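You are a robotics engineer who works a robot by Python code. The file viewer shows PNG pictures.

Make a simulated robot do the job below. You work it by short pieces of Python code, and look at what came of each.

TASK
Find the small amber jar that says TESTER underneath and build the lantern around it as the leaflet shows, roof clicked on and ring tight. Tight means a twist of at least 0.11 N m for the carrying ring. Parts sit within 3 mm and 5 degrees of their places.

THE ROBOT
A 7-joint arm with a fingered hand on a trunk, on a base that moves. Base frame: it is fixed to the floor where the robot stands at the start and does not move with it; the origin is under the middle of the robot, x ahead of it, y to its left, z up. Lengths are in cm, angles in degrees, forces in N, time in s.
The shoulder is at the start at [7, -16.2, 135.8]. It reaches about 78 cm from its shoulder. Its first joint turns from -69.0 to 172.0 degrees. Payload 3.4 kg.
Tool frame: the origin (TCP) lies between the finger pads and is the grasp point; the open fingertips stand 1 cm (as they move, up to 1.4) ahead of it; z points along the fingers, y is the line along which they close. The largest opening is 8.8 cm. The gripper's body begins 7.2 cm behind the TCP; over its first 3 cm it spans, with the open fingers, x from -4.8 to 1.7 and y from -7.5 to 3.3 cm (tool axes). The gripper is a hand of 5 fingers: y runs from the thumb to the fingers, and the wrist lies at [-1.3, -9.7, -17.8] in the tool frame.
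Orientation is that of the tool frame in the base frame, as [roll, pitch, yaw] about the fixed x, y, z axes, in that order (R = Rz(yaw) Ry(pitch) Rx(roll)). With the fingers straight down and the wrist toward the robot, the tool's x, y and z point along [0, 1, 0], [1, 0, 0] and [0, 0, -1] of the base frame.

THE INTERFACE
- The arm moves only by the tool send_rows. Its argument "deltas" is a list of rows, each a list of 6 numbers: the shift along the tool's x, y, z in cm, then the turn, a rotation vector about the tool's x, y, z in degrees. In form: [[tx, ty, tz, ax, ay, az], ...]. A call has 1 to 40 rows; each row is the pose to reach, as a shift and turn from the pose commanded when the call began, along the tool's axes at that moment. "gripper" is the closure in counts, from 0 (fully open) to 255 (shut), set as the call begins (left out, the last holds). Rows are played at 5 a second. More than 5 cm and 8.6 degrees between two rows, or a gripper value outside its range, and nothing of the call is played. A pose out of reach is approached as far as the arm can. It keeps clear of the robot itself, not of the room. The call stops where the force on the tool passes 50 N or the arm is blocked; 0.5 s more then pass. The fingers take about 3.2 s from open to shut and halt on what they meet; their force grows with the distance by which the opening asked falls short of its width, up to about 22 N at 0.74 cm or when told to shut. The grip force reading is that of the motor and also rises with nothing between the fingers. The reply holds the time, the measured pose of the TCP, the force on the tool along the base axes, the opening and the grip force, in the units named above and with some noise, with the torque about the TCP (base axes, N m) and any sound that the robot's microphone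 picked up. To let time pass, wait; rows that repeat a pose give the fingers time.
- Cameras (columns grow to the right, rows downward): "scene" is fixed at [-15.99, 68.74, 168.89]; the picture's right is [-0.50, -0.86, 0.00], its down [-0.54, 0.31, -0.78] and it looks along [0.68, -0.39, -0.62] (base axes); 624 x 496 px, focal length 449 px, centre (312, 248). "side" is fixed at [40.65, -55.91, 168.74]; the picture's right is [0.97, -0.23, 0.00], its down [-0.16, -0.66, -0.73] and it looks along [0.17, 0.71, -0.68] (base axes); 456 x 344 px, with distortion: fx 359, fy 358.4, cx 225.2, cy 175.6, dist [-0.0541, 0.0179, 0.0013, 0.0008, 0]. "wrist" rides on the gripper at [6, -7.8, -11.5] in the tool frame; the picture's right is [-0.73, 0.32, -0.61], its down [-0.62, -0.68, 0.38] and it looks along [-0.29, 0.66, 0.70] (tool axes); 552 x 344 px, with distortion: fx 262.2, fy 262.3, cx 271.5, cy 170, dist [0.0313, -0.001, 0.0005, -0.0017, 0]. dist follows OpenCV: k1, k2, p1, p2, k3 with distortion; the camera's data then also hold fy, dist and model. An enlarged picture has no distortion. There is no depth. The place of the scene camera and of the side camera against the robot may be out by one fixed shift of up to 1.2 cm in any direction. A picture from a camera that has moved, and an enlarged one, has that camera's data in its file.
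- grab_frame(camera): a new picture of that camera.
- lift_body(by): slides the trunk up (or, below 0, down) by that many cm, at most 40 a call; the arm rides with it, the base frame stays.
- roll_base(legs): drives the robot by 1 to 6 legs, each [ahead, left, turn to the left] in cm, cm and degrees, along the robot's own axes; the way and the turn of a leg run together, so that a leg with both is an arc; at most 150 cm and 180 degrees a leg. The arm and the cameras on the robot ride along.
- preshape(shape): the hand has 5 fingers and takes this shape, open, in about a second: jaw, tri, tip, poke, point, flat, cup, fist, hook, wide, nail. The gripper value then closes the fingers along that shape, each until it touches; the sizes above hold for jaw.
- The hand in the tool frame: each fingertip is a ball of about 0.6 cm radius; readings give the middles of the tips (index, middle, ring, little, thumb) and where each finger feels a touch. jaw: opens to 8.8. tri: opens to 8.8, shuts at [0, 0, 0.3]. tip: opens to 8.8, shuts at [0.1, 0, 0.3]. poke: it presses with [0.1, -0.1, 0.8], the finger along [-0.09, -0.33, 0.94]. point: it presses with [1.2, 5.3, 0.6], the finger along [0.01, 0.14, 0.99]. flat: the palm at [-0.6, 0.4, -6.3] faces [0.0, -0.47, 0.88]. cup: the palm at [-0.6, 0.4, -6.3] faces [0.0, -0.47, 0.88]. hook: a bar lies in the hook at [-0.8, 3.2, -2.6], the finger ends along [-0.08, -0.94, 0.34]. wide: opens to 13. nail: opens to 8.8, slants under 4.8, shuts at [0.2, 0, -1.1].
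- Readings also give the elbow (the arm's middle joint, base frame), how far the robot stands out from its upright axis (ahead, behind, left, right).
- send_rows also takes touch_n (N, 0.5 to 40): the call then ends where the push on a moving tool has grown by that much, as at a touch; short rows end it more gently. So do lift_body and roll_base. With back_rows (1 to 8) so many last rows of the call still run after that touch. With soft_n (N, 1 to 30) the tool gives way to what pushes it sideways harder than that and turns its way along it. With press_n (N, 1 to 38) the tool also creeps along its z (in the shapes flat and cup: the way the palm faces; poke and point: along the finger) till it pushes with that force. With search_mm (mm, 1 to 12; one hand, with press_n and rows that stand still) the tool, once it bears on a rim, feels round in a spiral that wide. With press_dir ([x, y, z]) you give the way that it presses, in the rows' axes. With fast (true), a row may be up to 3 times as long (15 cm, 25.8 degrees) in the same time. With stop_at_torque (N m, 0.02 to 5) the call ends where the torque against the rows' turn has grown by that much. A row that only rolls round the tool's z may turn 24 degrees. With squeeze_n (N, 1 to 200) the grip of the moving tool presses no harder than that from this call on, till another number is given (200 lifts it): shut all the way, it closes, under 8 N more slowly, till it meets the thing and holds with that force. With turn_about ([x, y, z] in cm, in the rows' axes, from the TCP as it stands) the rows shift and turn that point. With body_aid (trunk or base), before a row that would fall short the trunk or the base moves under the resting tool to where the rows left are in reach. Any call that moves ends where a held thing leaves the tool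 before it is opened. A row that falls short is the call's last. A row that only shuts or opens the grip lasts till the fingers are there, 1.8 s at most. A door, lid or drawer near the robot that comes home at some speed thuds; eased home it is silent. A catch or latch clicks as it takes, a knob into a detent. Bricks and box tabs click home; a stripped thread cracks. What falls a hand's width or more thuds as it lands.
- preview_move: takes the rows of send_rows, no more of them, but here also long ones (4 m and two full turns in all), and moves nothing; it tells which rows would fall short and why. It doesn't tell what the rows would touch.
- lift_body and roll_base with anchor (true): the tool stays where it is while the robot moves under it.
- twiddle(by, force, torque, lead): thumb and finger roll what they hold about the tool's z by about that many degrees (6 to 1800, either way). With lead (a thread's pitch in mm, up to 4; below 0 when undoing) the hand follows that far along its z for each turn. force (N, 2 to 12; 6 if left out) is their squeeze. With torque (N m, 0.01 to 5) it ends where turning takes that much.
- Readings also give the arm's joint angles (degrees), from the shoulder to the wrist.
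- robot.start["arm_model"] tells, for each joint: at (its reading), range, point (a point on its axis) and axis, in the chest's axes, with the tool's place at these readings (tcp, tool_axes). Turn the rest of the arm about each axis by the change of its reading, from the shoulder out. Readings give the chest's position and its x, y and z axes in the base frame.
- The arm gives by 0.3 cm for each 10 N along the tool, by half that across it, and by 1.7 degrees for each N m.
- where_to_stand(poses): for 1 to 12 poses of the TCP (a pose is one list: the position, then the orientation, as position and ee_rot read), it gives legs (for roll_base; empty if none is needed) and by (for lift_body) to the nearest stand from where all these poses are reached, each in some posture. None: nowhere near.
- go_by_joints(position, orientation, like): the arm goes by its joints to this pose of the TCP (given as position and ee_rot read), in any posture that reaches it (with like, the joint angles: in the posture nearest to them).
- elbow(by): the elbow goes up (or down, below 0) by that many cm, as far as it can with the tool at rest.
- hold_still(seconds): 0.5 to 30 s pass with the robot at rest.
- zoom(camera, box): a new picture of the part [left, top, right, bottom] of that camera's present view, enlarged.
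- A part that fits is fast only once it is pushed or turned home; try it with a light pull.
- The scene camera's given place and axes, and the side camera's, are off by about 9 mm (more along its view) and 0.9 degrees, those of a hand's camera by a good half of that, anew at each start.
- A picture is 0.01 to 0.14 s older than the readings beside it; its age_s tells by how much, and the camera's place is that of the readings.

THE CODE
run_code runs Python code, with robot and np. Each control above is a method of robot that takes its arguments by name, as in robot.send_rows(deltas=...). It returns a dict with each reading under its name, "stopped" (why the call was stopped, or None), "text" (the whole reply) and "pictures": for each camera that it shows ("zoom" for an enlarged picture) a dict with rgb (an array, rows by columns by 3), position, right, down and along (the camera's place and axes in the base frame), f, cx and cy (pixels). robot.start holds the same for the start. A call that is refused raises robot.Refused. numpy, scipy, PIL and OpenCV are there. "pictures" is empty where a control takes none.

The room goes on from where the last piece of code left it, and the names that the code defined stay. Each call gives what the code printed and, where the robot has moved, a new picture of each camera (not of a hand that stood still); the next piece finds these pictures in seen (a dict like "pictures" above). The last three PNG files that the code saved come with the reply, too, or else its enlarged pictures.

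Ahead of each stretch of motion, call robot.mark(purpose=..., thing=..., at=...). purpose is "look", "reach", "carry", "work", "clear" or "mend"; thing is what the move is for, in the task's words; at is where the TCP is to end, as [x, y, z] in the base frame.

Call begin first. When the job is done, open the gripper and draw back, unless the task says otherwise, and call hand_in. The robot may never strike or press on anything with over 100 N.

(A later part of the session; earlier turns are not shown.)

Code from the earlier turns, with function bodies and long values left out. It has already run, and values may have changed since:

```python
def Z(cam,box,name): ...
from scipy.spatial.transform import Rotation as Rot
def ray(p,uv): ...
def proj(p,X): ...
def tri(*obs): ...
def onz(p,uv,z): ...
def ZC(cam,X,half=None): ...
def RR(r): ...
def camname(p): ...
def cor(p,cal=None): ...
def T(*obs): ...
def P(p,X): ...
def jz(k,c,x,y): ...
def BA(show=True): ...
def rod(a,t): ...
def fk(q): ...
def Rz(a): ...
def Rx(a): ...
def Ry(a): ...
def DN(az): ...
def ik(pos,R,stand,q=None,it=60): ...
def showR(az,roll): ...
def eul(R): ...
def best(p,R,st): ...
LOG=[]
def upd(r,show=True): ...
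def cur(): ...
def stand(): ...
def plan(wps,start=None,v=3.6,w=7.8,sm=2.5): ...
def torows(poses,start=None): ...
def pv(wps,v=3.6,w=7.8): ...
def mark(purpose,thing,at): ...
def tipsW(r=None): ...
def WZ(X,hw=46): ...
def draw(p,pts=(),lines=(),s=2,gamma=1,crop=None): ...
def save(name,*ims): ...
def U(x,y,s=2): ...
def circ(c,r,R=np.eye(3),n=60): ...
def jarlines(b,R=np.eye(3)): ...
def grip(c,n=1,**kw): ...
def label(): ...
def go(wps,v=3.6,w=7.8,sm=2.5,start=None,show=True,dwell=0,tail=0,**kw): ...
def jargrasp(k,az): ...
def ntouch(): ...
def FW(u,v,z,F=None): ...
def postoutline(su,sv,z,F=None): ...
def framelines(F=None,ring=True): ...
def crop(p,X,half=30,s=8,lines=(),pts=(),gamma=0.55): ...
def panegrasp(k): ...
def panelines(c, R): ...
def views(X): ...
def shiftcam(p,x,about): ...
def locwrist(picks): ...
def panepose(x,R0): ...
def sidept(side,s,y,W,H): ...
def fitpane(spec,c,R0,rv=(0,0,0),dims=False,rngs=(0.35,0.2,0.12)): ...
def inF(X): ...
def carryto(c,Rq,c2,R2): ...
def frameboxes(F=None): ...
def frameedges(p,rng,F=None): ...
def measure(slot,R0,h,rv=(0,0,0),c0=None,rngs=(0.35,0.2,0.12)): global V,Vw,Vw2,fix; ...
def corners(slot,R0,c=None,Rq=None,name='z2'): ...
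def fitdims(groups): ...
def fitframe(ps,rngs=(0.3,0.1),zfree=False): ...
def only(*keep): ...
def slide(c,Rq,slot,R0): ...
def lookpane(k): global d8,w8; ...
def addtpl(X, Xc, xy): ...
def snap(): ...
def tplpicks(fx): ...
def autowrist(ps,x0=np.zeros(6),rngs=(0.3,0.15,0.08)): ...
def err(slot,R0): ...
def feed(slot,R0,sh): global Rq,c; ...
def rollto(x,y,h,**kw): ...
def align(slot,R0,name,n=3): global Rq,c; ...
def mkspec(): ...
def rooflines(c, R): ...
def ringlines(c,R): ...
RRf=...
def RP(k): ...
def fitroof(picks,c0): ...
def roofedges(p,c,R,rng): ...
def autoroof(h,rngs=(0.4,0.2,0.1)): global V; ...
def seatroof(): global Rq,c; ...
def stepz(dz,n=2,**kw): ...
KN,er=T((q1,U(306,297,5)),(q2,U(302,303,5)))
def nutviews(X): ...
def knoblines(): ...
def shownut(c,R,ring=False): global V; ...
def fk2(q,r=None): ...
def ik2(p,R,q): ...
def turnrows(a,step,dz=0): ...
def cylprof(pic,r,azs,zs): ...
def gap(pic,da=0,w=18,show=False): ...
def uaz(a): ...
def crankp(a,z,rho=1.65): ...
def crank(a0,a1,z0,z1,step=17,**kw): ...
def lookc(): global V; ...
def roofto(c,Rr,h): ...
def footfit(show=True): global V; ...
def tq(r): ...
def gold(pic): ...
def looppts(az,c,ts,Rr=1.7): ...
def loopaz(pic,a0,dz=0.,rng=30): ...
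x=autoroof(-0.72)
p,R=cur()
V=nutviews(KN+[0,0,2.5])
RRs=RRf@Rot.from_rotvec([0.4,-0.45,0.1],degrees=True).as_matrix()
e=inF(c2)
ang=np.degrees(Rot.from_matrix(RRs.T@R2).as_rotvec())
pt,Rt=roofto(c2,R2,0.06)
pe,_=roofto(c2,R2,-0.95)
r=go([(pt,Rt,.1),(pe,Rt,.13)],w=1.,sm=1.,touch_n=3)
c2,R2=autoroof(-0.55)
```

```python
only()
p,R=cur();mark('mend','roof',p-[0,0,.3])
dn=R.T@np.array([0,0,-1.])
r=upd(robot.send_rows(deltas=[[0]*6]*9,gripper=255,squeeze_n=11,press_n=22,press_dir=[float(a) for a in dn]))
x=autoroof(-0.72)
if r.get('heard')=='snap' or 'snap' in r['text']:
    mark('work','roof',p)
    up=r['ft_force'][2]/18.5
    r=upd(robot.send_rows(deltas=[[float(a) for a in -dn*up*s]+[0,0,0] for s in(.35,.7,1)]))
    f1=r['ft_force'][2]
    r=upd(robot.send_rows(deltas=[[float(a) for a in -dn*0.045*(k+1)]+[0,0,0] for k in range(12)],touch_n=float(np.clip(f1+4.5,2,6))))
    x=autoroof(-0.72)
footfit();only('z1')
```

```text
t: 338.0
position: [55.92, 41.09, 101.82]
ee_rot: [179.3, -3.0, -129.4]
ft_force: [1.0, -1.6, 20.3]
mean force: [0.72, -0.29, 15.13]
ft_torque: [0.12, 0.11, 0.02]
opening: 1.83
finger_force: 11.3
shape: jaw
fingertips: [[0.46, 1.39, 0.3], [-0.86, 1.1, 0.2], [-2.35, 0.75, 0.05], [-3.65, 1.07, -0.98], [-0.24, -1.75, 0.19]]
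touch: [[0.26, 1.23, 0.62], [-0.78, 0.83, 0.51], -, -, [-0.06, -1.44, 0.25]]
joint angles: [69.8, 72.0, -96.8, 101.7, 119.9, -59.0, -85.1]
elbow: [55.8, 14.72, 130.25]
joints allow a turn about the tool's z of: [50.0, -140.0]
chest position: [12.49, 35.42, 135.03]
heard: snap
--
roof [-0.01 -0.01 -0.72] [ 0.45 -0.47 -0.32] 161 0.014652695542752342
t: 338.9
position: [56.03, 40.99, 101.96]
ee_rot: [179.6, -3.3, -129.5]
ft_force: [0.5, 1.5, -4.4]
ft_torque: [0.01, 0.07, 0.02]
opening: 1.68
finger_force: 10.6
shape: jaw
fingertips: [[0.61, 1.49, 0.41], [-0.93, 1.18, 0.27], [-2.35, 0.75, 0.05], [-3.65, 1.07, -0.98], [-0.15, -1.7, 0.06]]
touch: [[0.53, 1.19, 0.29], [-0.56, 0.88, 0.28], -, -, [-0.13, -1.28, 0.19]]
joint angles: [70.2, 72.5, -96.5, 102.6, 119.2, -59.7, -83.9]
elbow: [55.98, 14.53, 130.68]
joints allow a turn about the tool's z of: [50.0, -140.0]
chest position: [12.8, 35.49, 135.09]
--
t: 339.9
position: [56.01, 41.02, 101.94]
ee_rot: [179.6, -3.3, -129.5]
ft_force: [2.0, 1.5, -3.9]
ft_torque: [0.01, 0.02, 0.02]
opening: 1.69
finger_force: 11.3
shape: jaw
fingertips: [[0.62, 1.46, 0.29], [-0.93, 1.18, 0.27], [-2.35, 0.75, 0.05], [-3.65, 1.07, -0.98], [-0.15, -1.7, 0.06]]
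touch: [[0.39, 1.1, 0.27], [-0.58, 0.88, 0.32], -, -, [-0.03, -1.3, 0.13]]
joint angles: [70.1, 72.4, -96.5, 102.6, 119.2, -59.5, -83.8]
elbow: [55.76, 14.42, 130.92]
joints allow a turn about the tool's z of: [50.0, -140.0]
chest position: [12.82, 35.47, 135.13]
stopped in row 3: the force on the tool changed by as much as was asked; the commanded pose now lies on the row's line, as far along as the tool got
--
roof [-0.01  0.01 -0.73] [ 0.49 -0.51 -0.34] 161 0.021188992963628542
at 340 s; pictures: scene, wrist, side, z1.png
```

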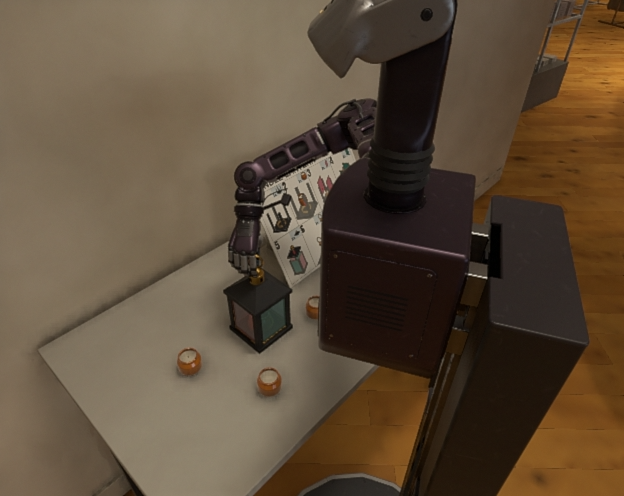

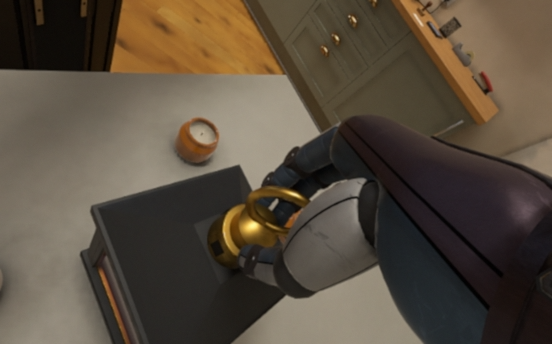

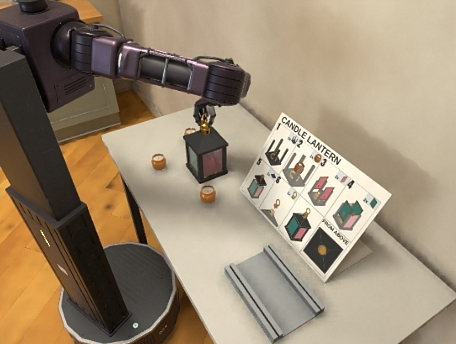

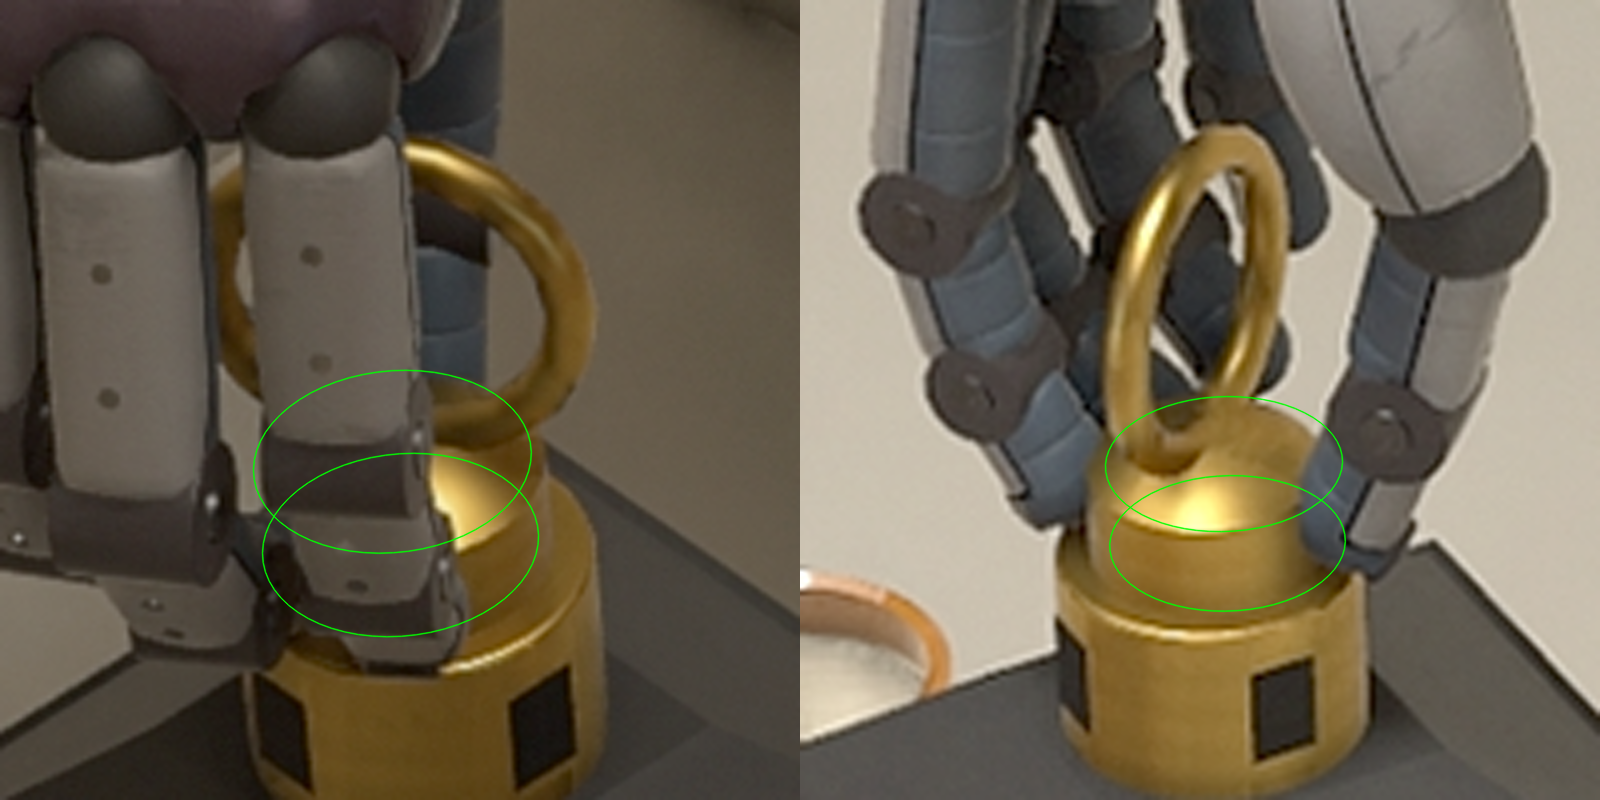

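```python
only()
CT=np.array([-1.15,0,0.12]);LC=np.array([55.94,40.95,104.3])
Rg=DN(138);pt=LC-Rg@CT
p,R=cur();mark('reach','carrying ring',pt)
r=go([(p+[0,0,.5],R,.4),(pt,Rg,.6)],sm=1.5,dwell=2,gripper=140)
x=autoroof(-0.72)
def torus(az,c):
    ts=np.linspace(0,2*np.pi,60);return [looppts(az,c,ts,1.7)]
def showloop(az,c):
    global V
    V=nutviews(KN+[0,0,1.5]);L=torus(az,c)
    save('z1',crop(V[0],KN+[0,0,3.5],100,4,L,gamma=.7)[0],crop(V[1],KN+[0,0,3.5],80,5,L,gamma=.7)[0]);save('z2',draw(V[2],lines=L,gamma=.7))
showloop(54,KN+[0,0,3.2])
```

```text
t: 342.9
position: [55.0, 40.17, 104.5]
ee_rot: [-179.7, -0.2, -131.9]
ft_force: [0.2, 0.1, 0.0]
ft_torque: [0.02, 0.01, -0.02]
opening: 3.92
finger_force: 0.1
shape: jaw
fingertips: [[0.4, 2.57, 0.43], [-0.93, 2.67, 0.31], [-2.29, 2.59, -0.07], [-3.62, 2.79, -0.9], [-0.01, -2.74, 0.26]]
joint angles: [71.5, 78.4, -95.0, 110.8, 116.5, -57.2, -79.2]
elbow: [54.81, 11.96, 132.0]
joints allow a turn about the tool's z of: [50.0, -150.0]
chest position: [12.67, 35.36, 135.04]
--
roof [-0.02 -0.02 -0.72] [ 0.37 -0.46 -0.45] 165 0.02012863240569171
at 343 s; pictures: scene, wrist, side, z1.png, z2.png
```

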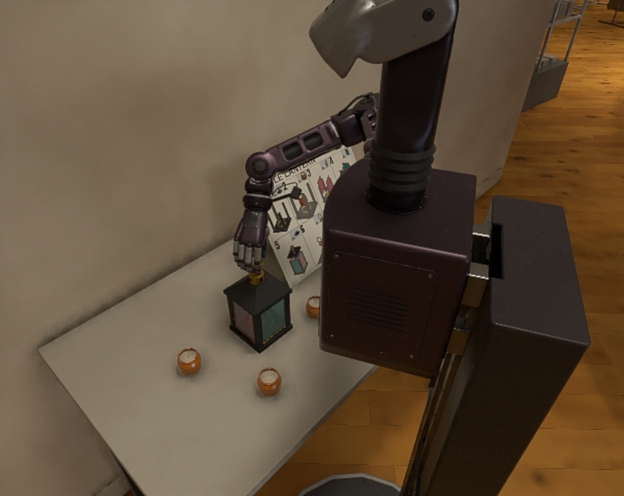

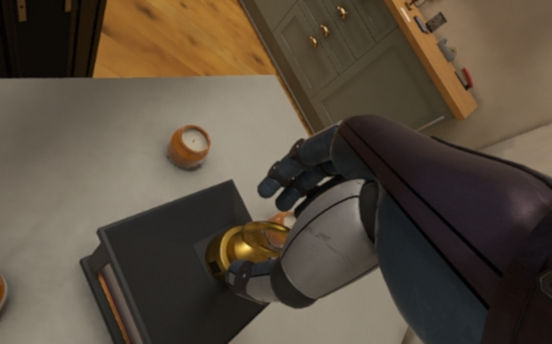

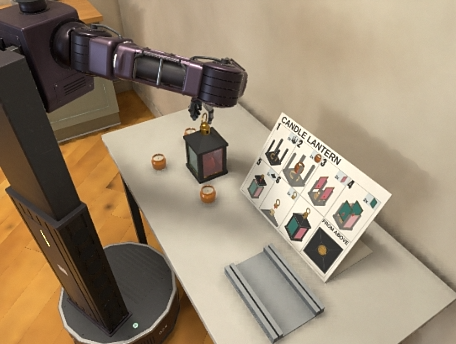

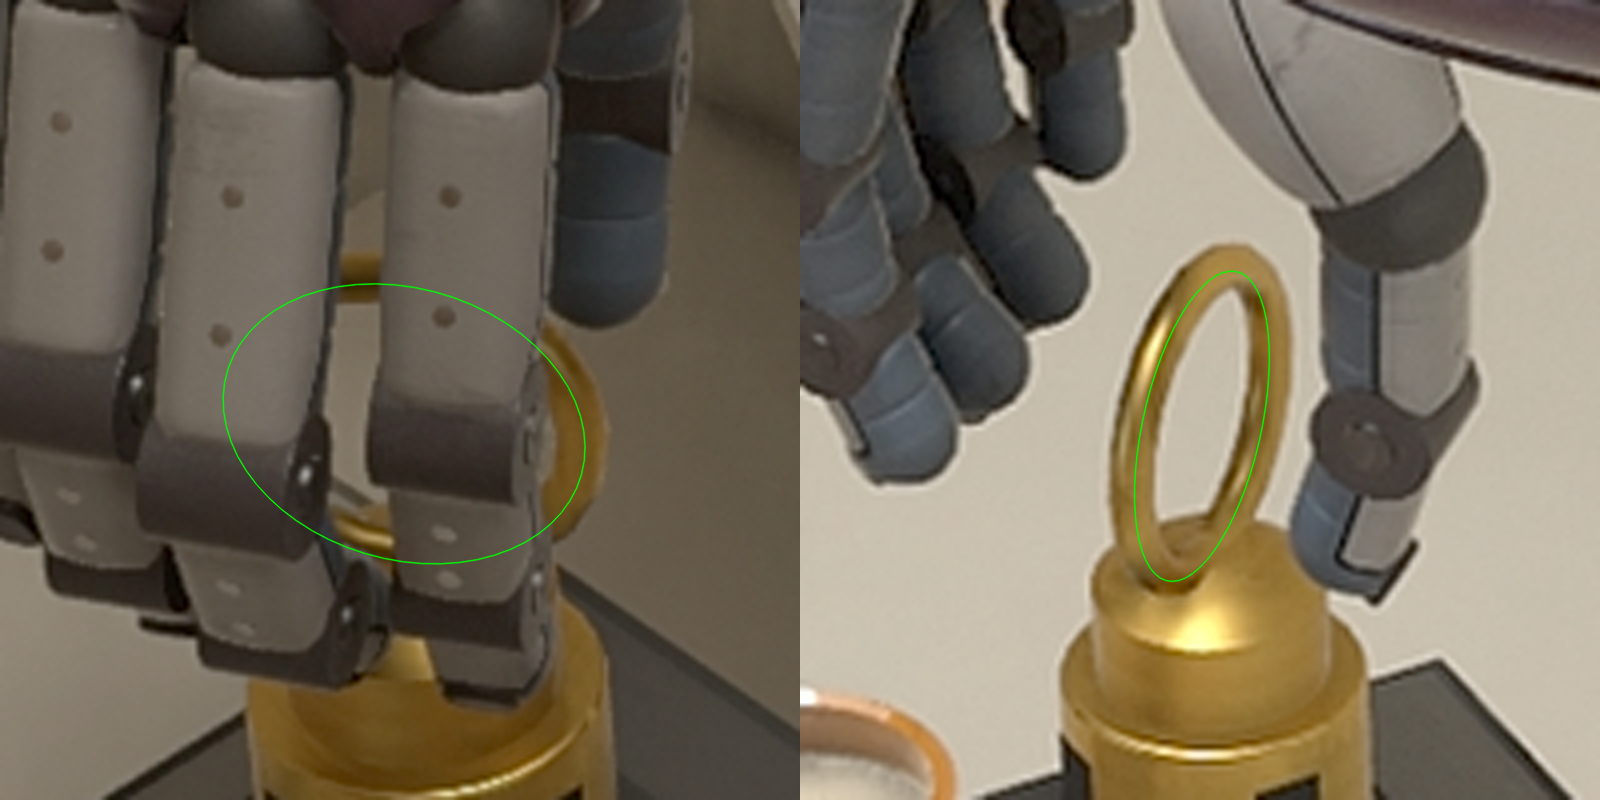

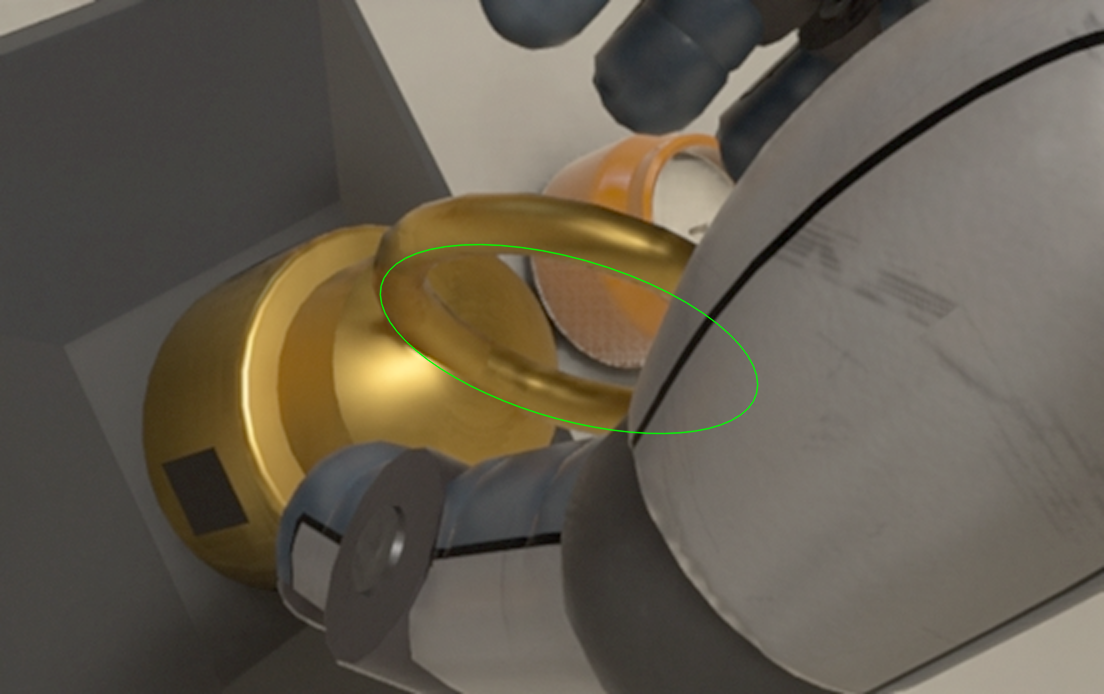

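```python
only()
VB=V
p,R=cur();mark('reach','carrying ring',p)
rows=[[-.1*s,0,.05*s,0,0,8*s] for s in(.2,.4,.6,.8,1,1)]
r=upd(robot.send_rows(deltas=rows,turn_about=[-1.15,0,.1],gripper=216,squeeze_n=16))
showloop(53,KN+[0,0,3.27])
```

```text
t: 344.2
position: [54.94, 40.3, 104.5]
ee_rot: [179.9, -0.1, -140.0]
ft_force: [-0.3, 0.3, 0.0]
ft_torque: [-0.01, 0.01, 0.0]
opening: 1.48
finger_force: 0.1
shape: jaw
fingertips: [[0.54, 1.24, 0.23], [-0.86, 1.29, 0.29], [-2.27, 1.34, -0.01], [-3.57, 1.48, -1.02], [-0.03, -1.3, 0.2]]
joint angles: [70.6, 80.5, -95.1, 113.4, 114.6, -51.3, -72.1]
elbow: [54.21, 10.56, 131.88]
joints allow a turn about the tool's z of: [40.0, -160.0]
chest position: [12.66, 35.34, 135.04]
--
at 344 s; pictures: scene, wrist, side, z1.png, z2.png
```

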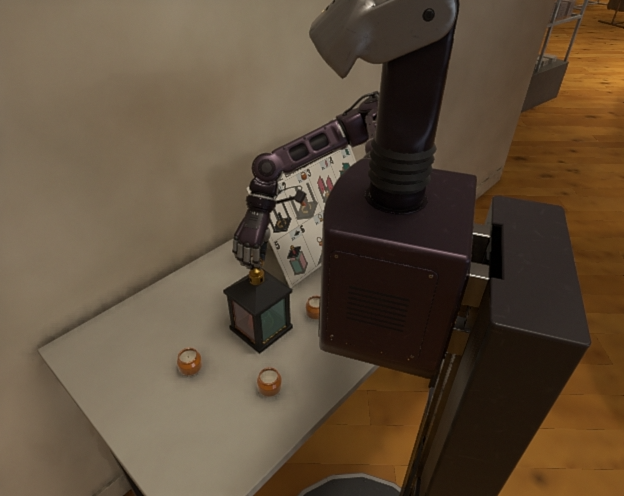

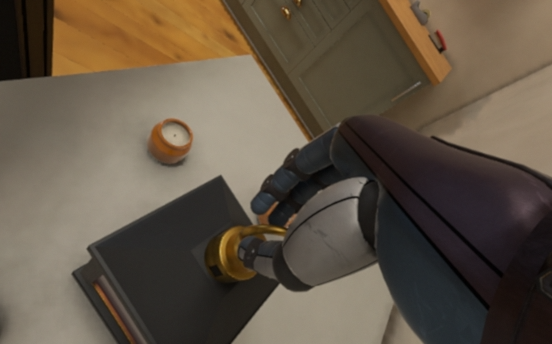

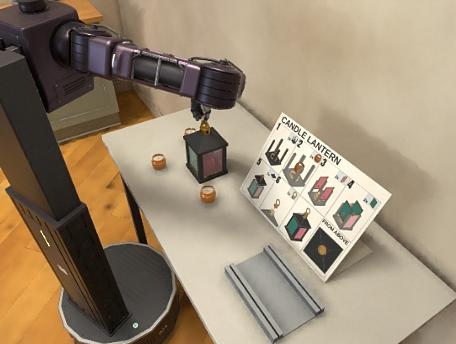

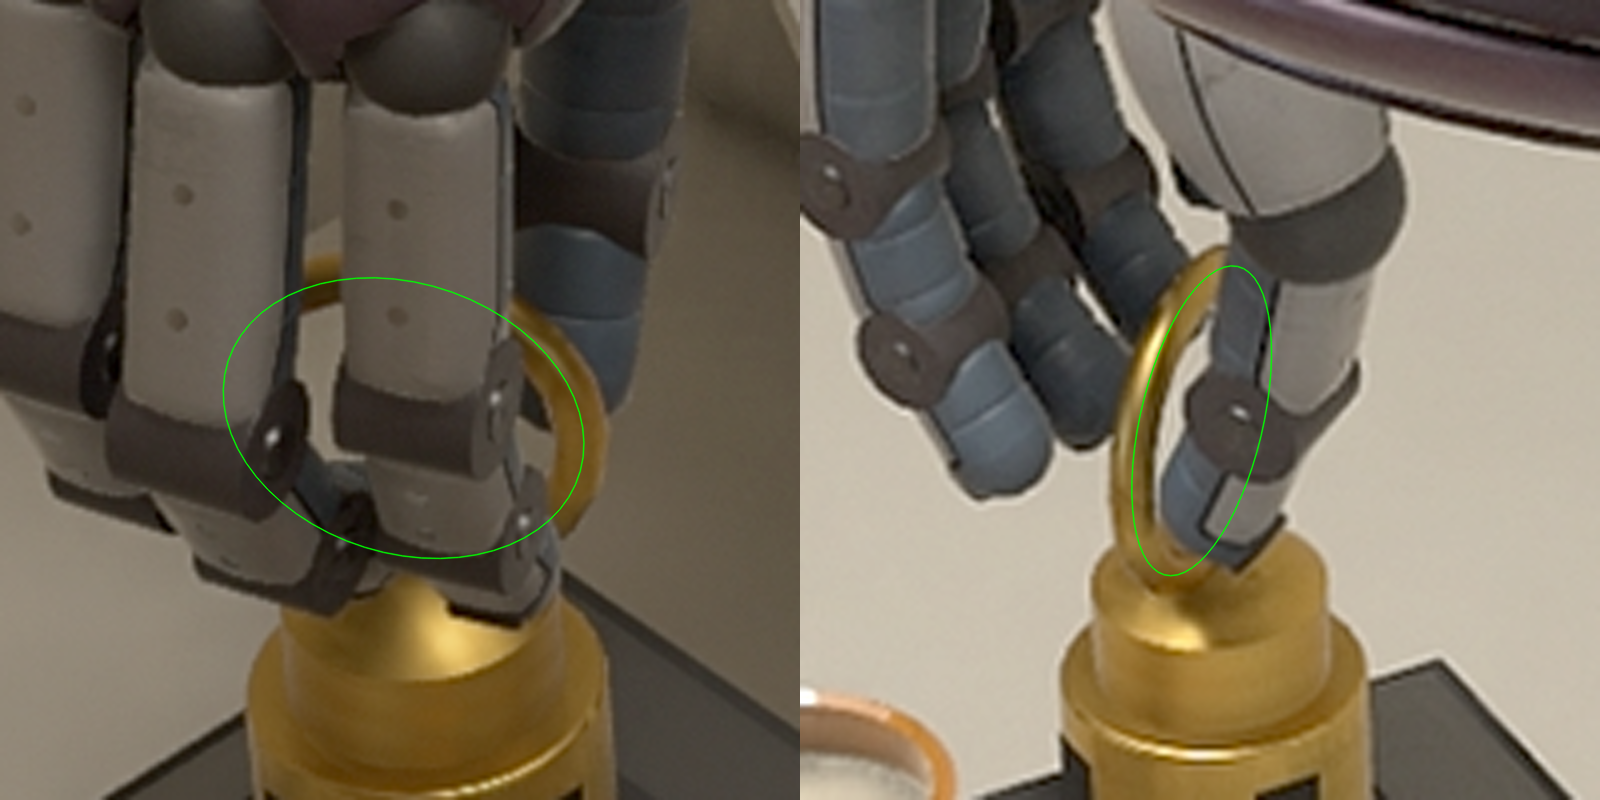

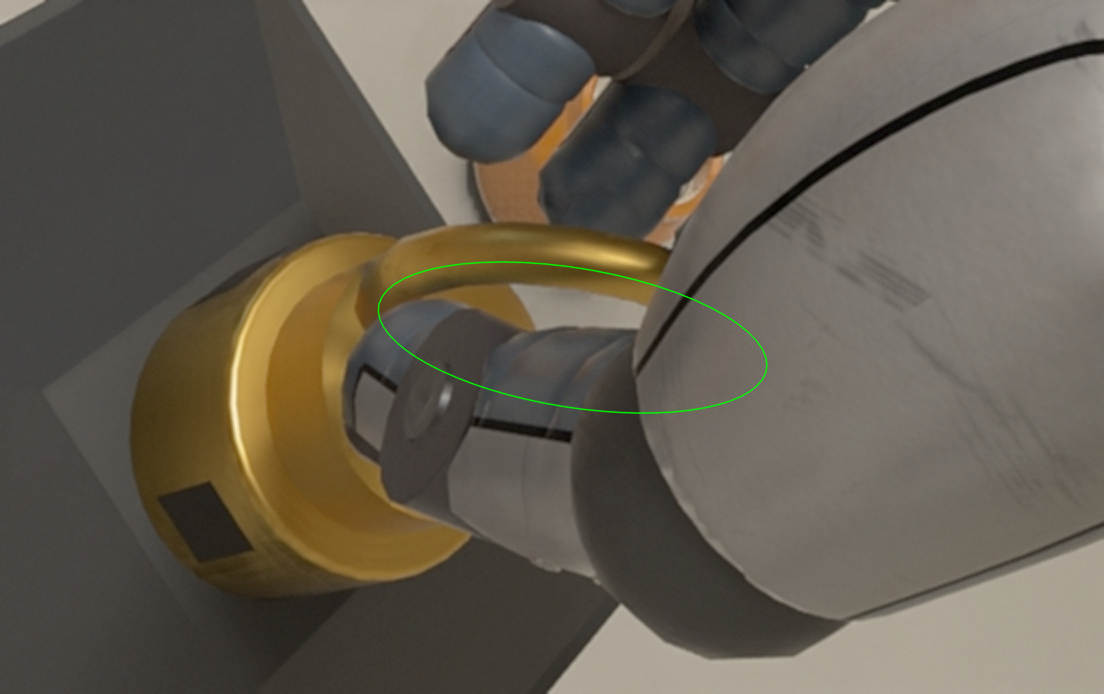

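```python
only()
rs=[robot.grab_frame(camera='side') for k in range(4)]
print(rs[0].keys());print(rs[0]['text'])
for q in rs: print(q.get('t'),q.get('ft_force'),q.get('ft_torque'))
free=np.array([q['ft_torque']+q['ft_force'] for q in LOG if 'touch' not in q or not q.get('touch')][-25:]);print(free.mean(0),free.std(0))
save('z1',rs[0]['pictures']['side']['rgb'][:20,:20])
```

```text
dict_keys(['stopped', 'text', 'taken', 'pictures'])
taken
None None None
None None None
None None None
None None None
[ 0.    0.01 -0.01 -0.14  0.15  0.09] [0.02 0.02 0.02 0.33 0.47 0.42]
at 344 s; pictures: z1.png
```

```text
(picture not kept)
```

```python
only()
NT=np.array([-1.17,-0.05,0.12])
def fstep(a,sh=(0,0),step=2.,tn=2.5,hold=2,**kw):
    n=max(1,int(np.ceil(abs(a)/step)))
    rows=[[sh[0]*(k+1)/n,sh[1]*(k+1)/n,0,0,0,a*(k+1)/n] for k in range(n)];rows+=[rows[-1]]*hold
    p,R=cur();mark('work','carrying ring',p)
    r=upd(robot.send_rows(deltas=[[float(v) for v in w] for w in rows],turn_about=[float(v) for v in NT],touch_n=tn,**kw),False)
    p,R=cur();F=np.array(r.get('mean force') or r['ft_force'])
    print('az',round((r['ee_rot'][2]+270)%360,1),'pos',p,'Ftool',R.T@F,'inst',R.T@r['ft_force'],'twist',round(tq(r),3),'Tz',r['ft_torque'][2],'ff',r['finger_force'],r.get('heard'),r['stopped'])
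    print('   tips',r['fingertips'][2],r['fingertips'][4],'touch',r.get('touch'))
    return r
r=fstep(9)
showloop(53,KN+[0,0,3.27])
```

```text
az 121.0 pos [ 54.77  40.33 104.58] Ftool [-0.22 -1.1  -0.23] inst [-0.74 -0.91  0.4 ] twist 0.01 Tz 0.0 ff 0.1 None None
   tips [-2.27, 1.34, -0.01] [-0.11, -1.47, 0.31] touch [None, None, None, None, [0.17, -1.03, 0.34]]
at 346 s; pictures: scene, wrist, side, z1.png, z2.png
```

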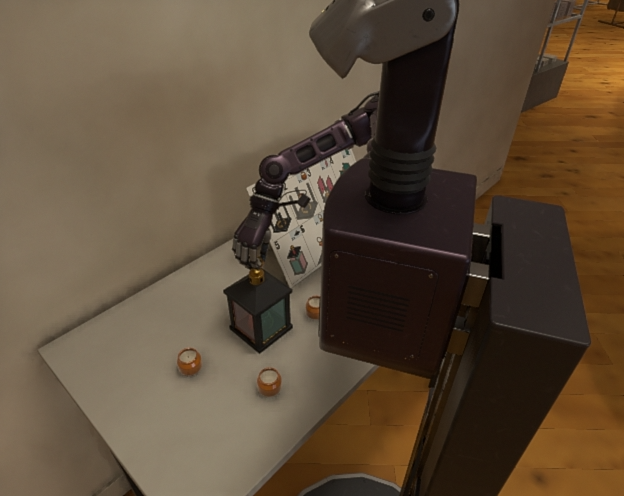

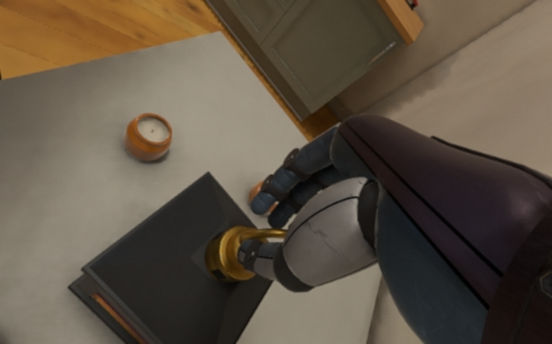

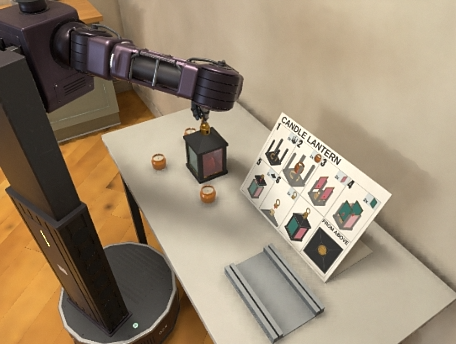

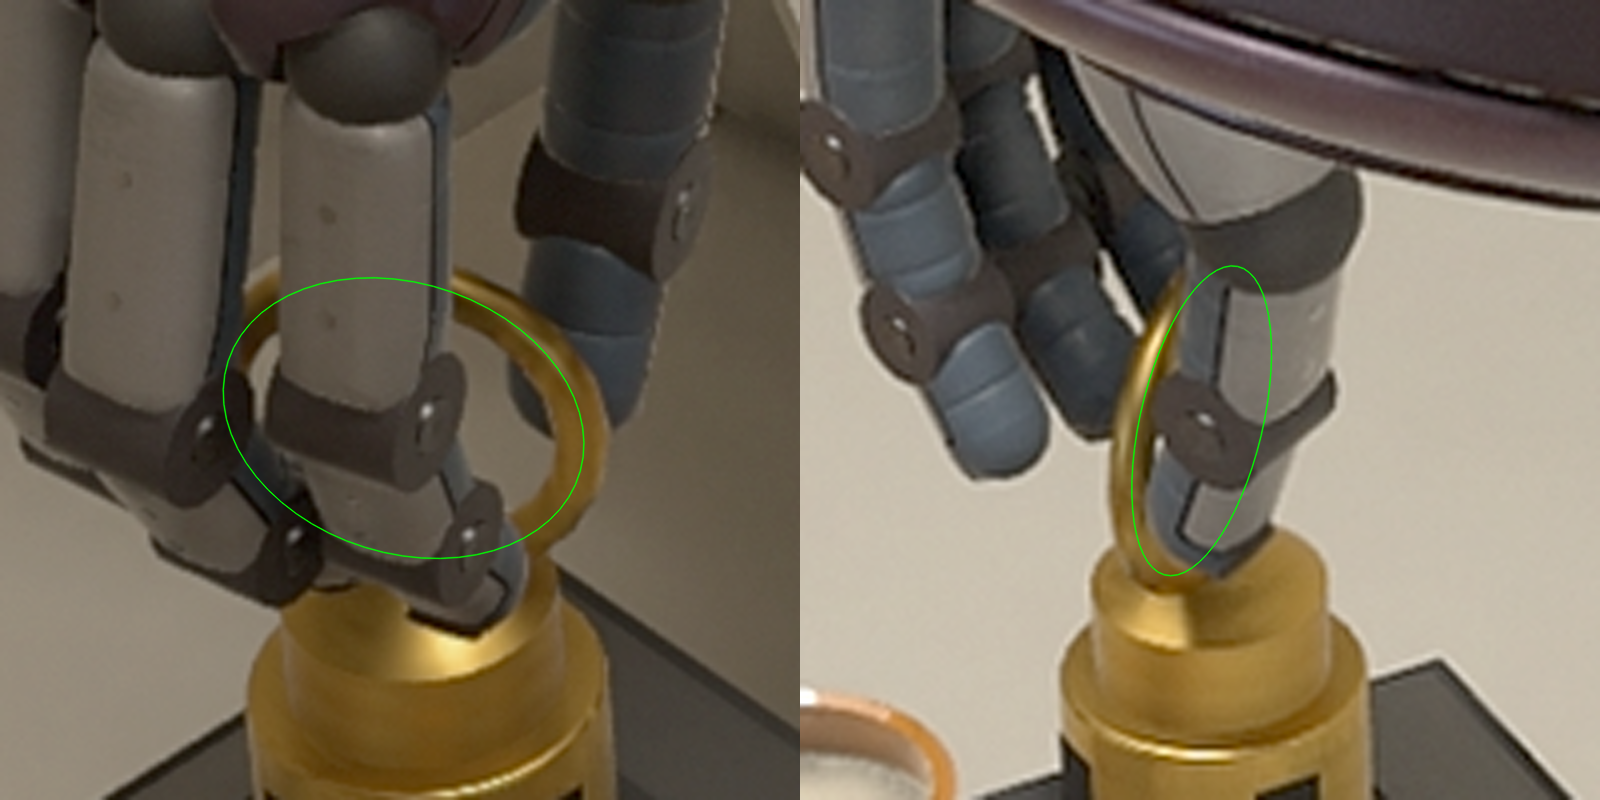

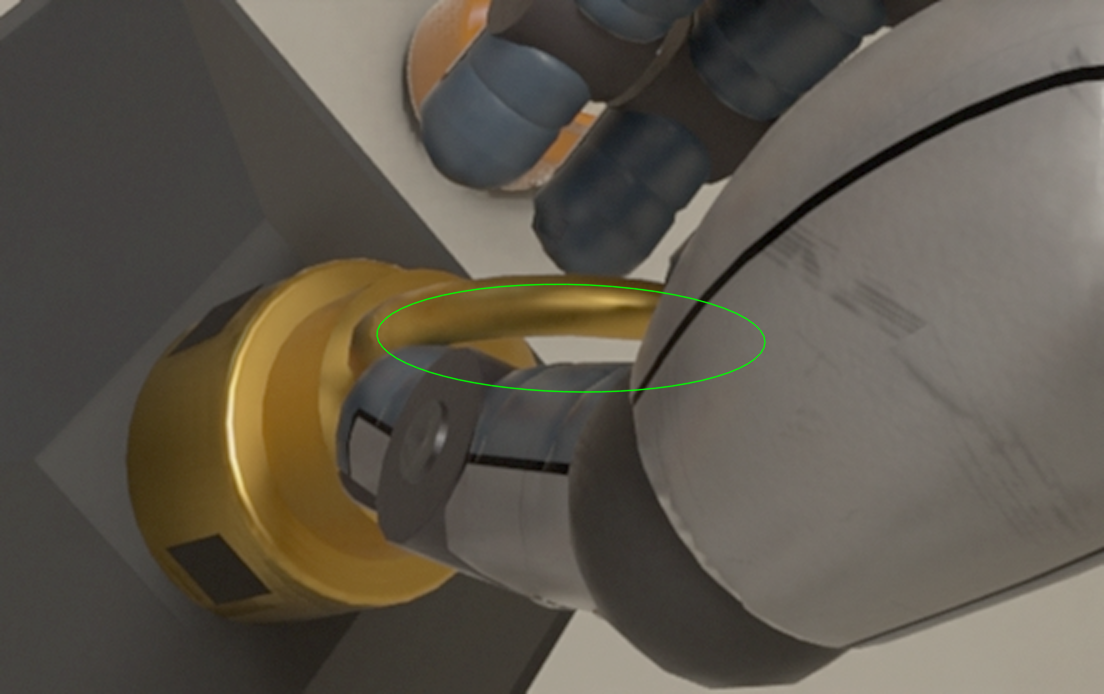

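```python
only()
NT=np.array([-1.2,-0.05,0.12])
r=fstep(7,(-.06,-.15))
showloop(53,KN+[0,0,3.27])
```

```text
az 114.5 pos [ 55.01  40.42 104.4 ] Ftool [-0.6   0.57 -0.76] inst [-0.07  1.62 -2.09] twist 0.051 Tz 0.07 ff 0.1 None None
   tips [-2.33, 1.44, 0.05] [0.01, -1.38, 0.2] touch [None, None, [-2.39, 1.07, 0.13], None, [0.3, -1.03, 0.17]]
at 348 s; pictures: scene, wrist, side, z1.png, z2.png
```

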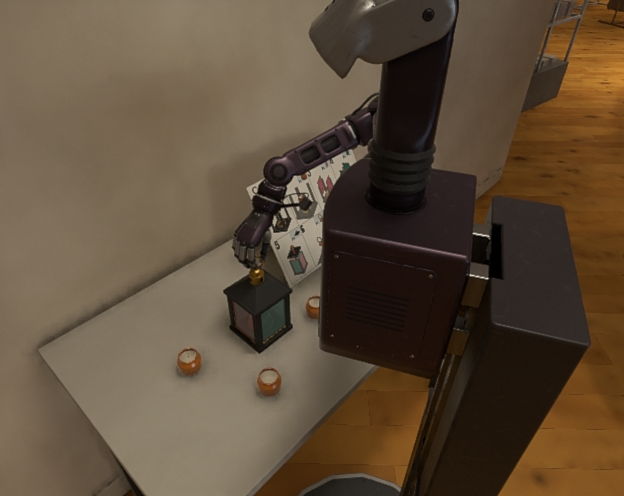

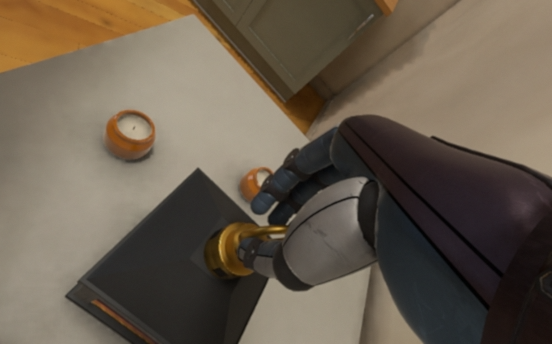

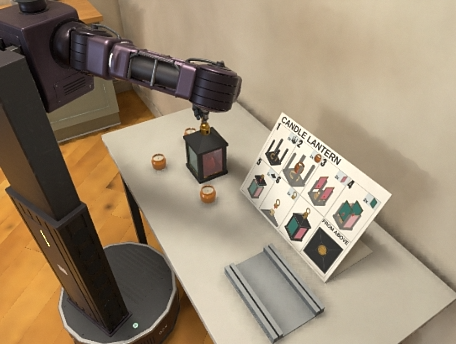

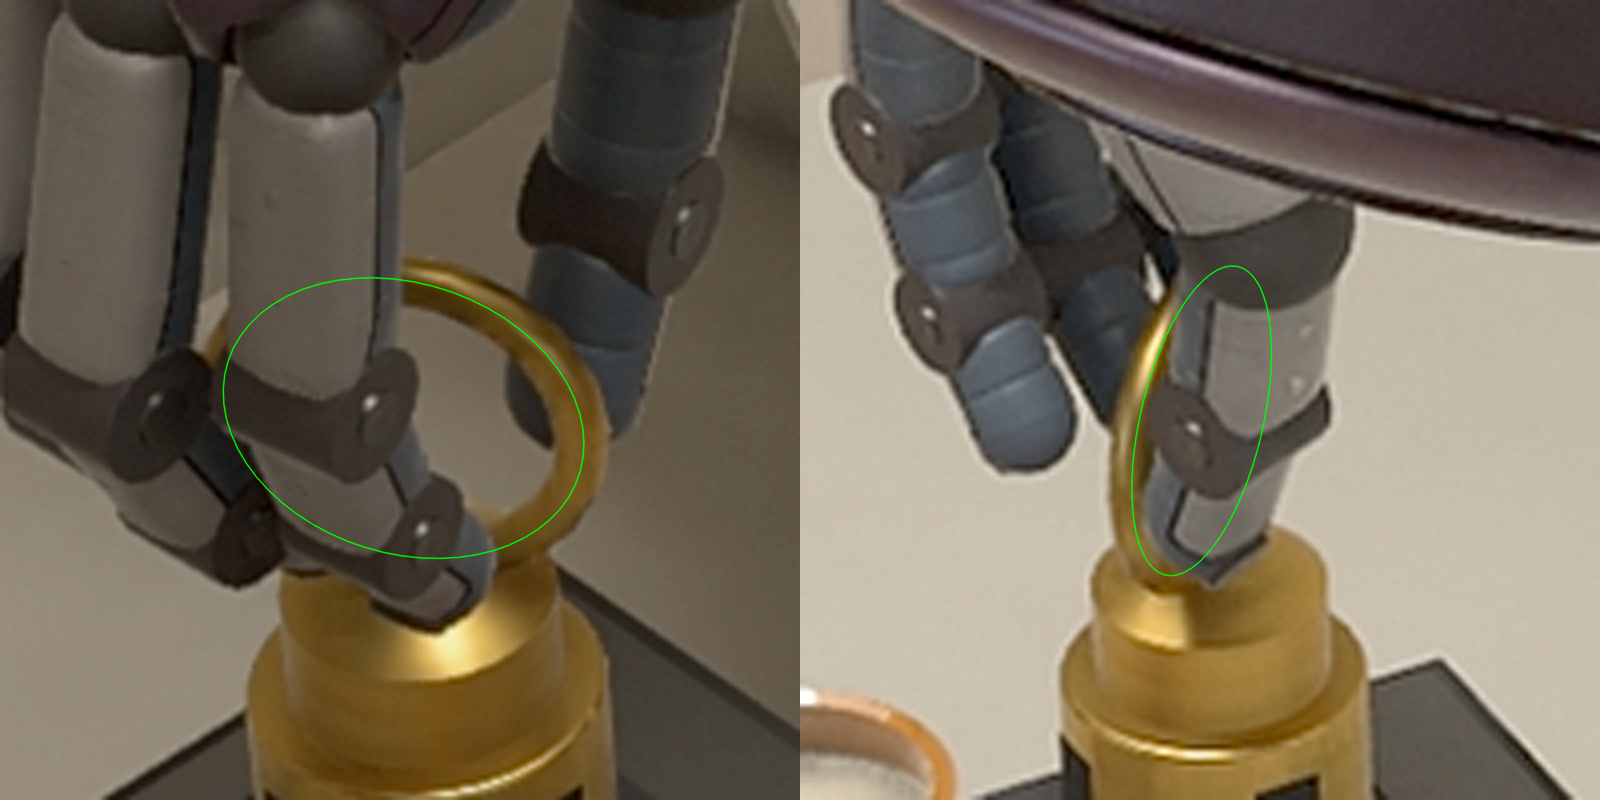

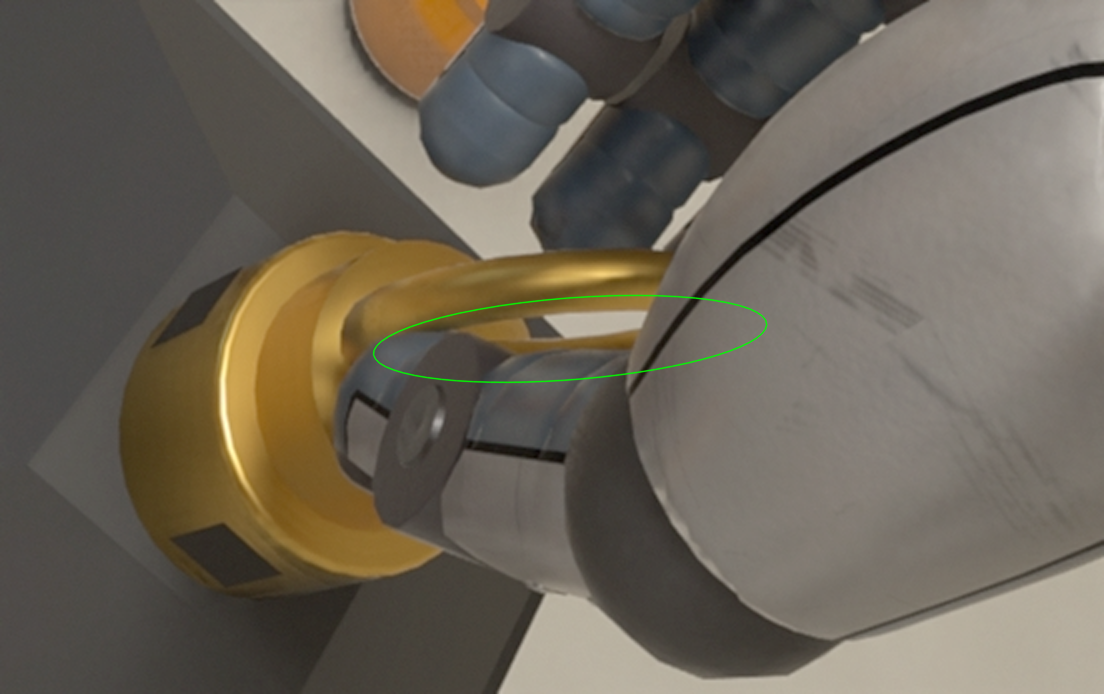

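```python
only()
VC=V
r=fstep(3.5,(.1,-.03),step=1.2)
showloop(53,KN+[0,0,3.27])
```

```text
az 110.7 pos [ 55.    40.59 104.52] Ftool [-1.75  1.31 -1.39] inst [-0.9   2.66 -1.19] twist 0.168 Tz 0.2 ff 0.1 None None
   tips [-2.42, 1.3, -0.07] [-0.1, -1.36, 0.32] touch [None, None, [-2.27, 1.12, 0.02], None, [0.23, -1.06, 0.32]]
at 350 s; pictures: scene, wrist, side, z1.png, z2.png
```

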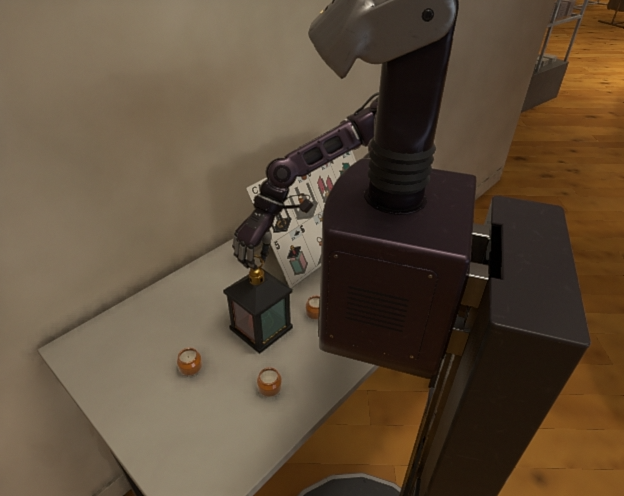

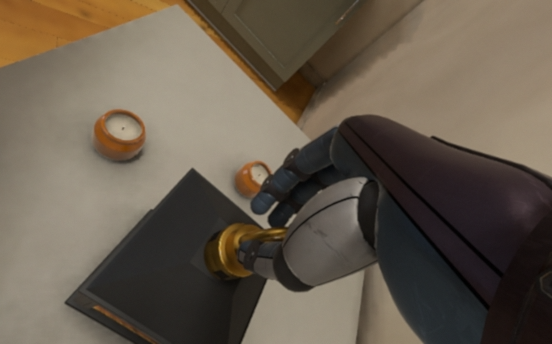

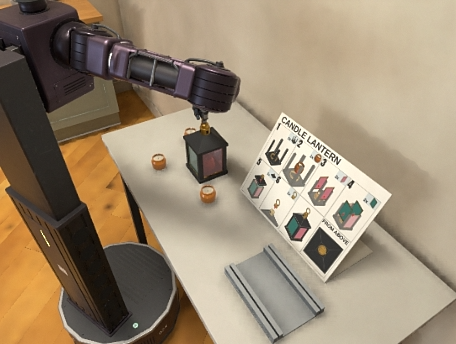

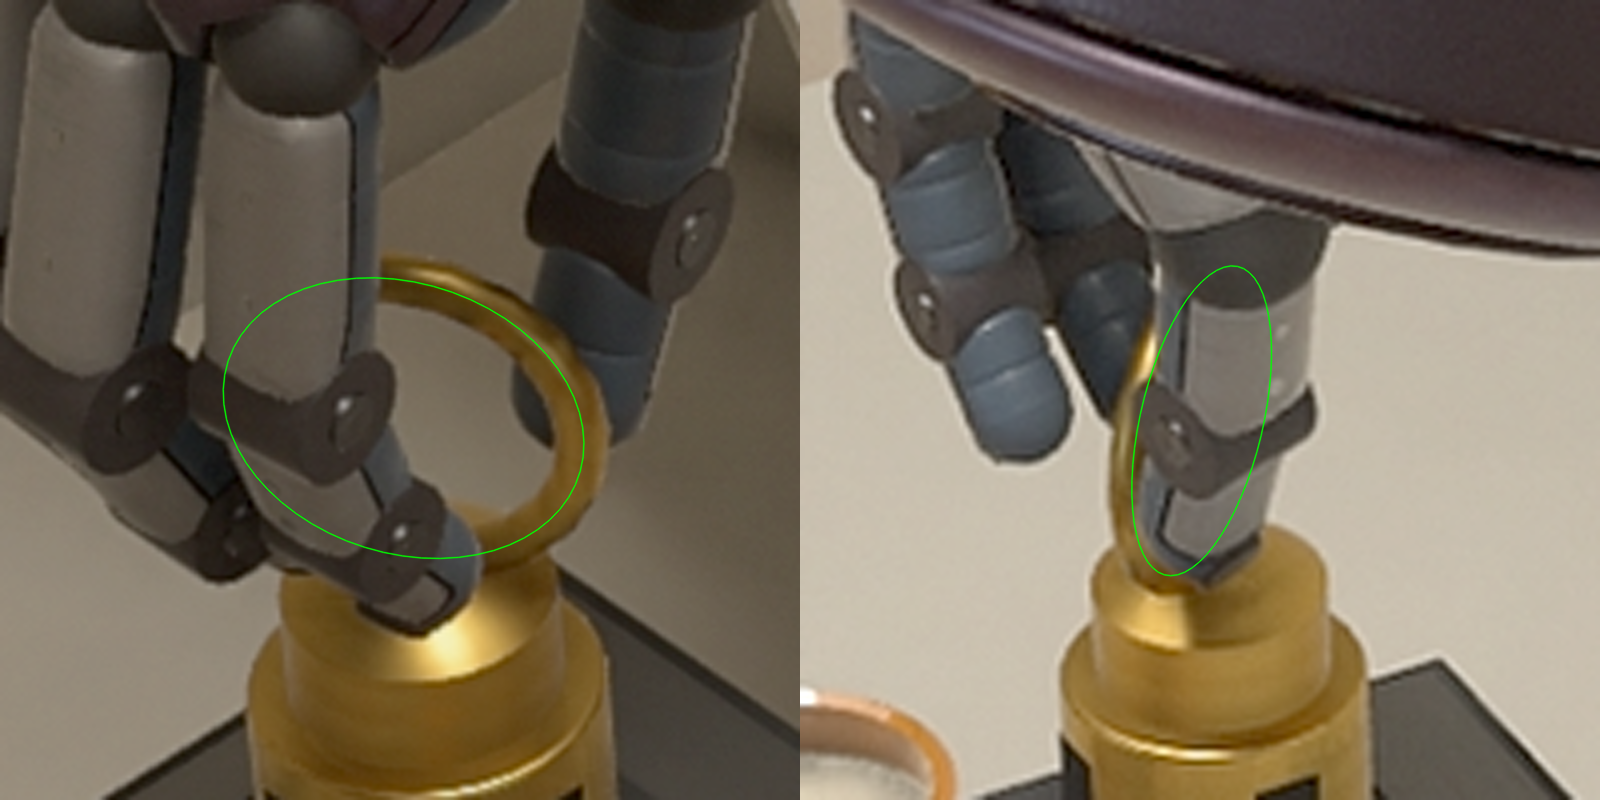

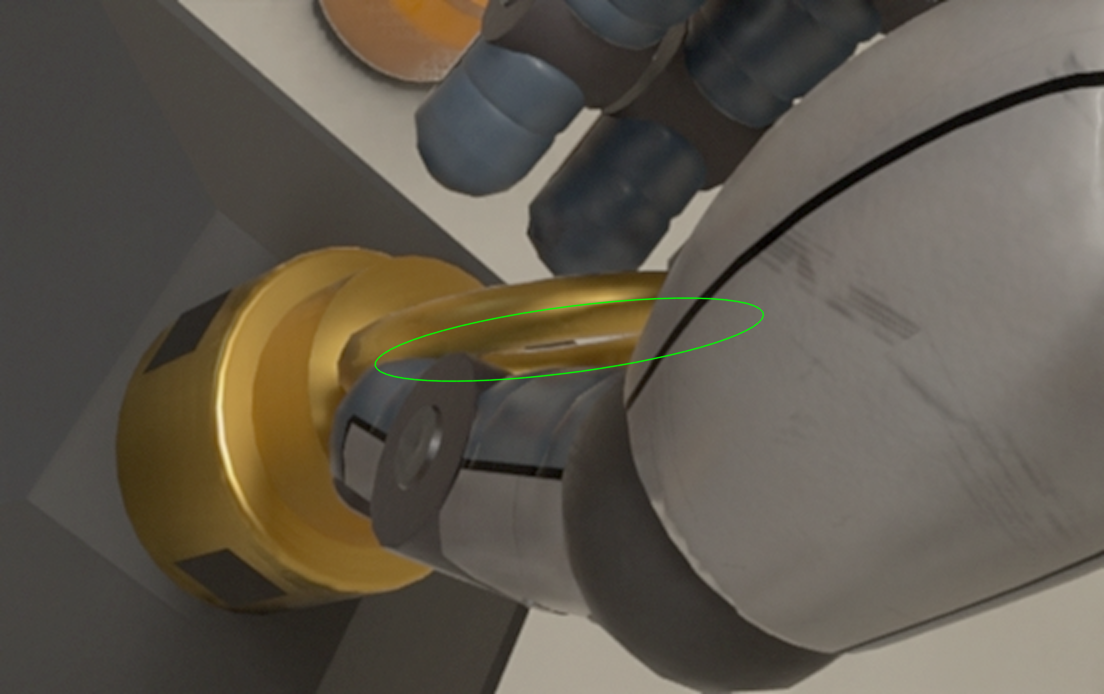

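```python
only()
T_=[tq(r)]
for k in range(4):
    r=upd(robot.send_rows(deltas=[[0]*6]),False);T_.append(tq(r));print(r['t'],r['ft_force'],r['ft_torque'],round(T_[-1],3),r.get('heard'),r['touch'])
print('mean twist',np.mean(T_))
VD=V;V=nutviews(KN+[0,0,1.5])
save('z1',*[crop(v[0],KN+[0,0,3],80,3,torus(53,KN+[0,0,3.27]),gamma=.6)[0] for v in (VC,VD,V)])
save('z2',*[crop(v[1],KN+[0,0,3],50,5,torus(53,KN+[0,0,3.27]),gamma=.7)[0] for v in (VB,VC,V)])
```

```text
350.1 [1.7, 1.2, 0.6] [-0.04, -0.03, 0.16] 0.153 None [None, None, [-2.36, 0.96, 0.01], None, [0.23, -1.18, 0.22]]
350.8 [0.5, 2.2, 1.9] [-0.03, -0.06, 0.21] 0.187 None [None, None, [-2.28, 1.0, 0.1], None, [0.25, -1.1, 0.37]]
351.4 [1.4, 2.4, -0.7] [-0.04, 0.01, 0.16] 0.138 None [None, None, [-2.3, 1.02, 0.03], None, [0.29, -0.95, 0.36]]
351.7 [1.7, 1.9, -0.1] [-0.02, -0.02, 0.19] 0.175 None [None, None, [-2.38, 1.0, -0.09], None, [0.27, -1.0, 0.33]]
mean twist 0.1639875308152809
at 352 s; pictures: scene, wrist, side, z1.png, z2.png
```

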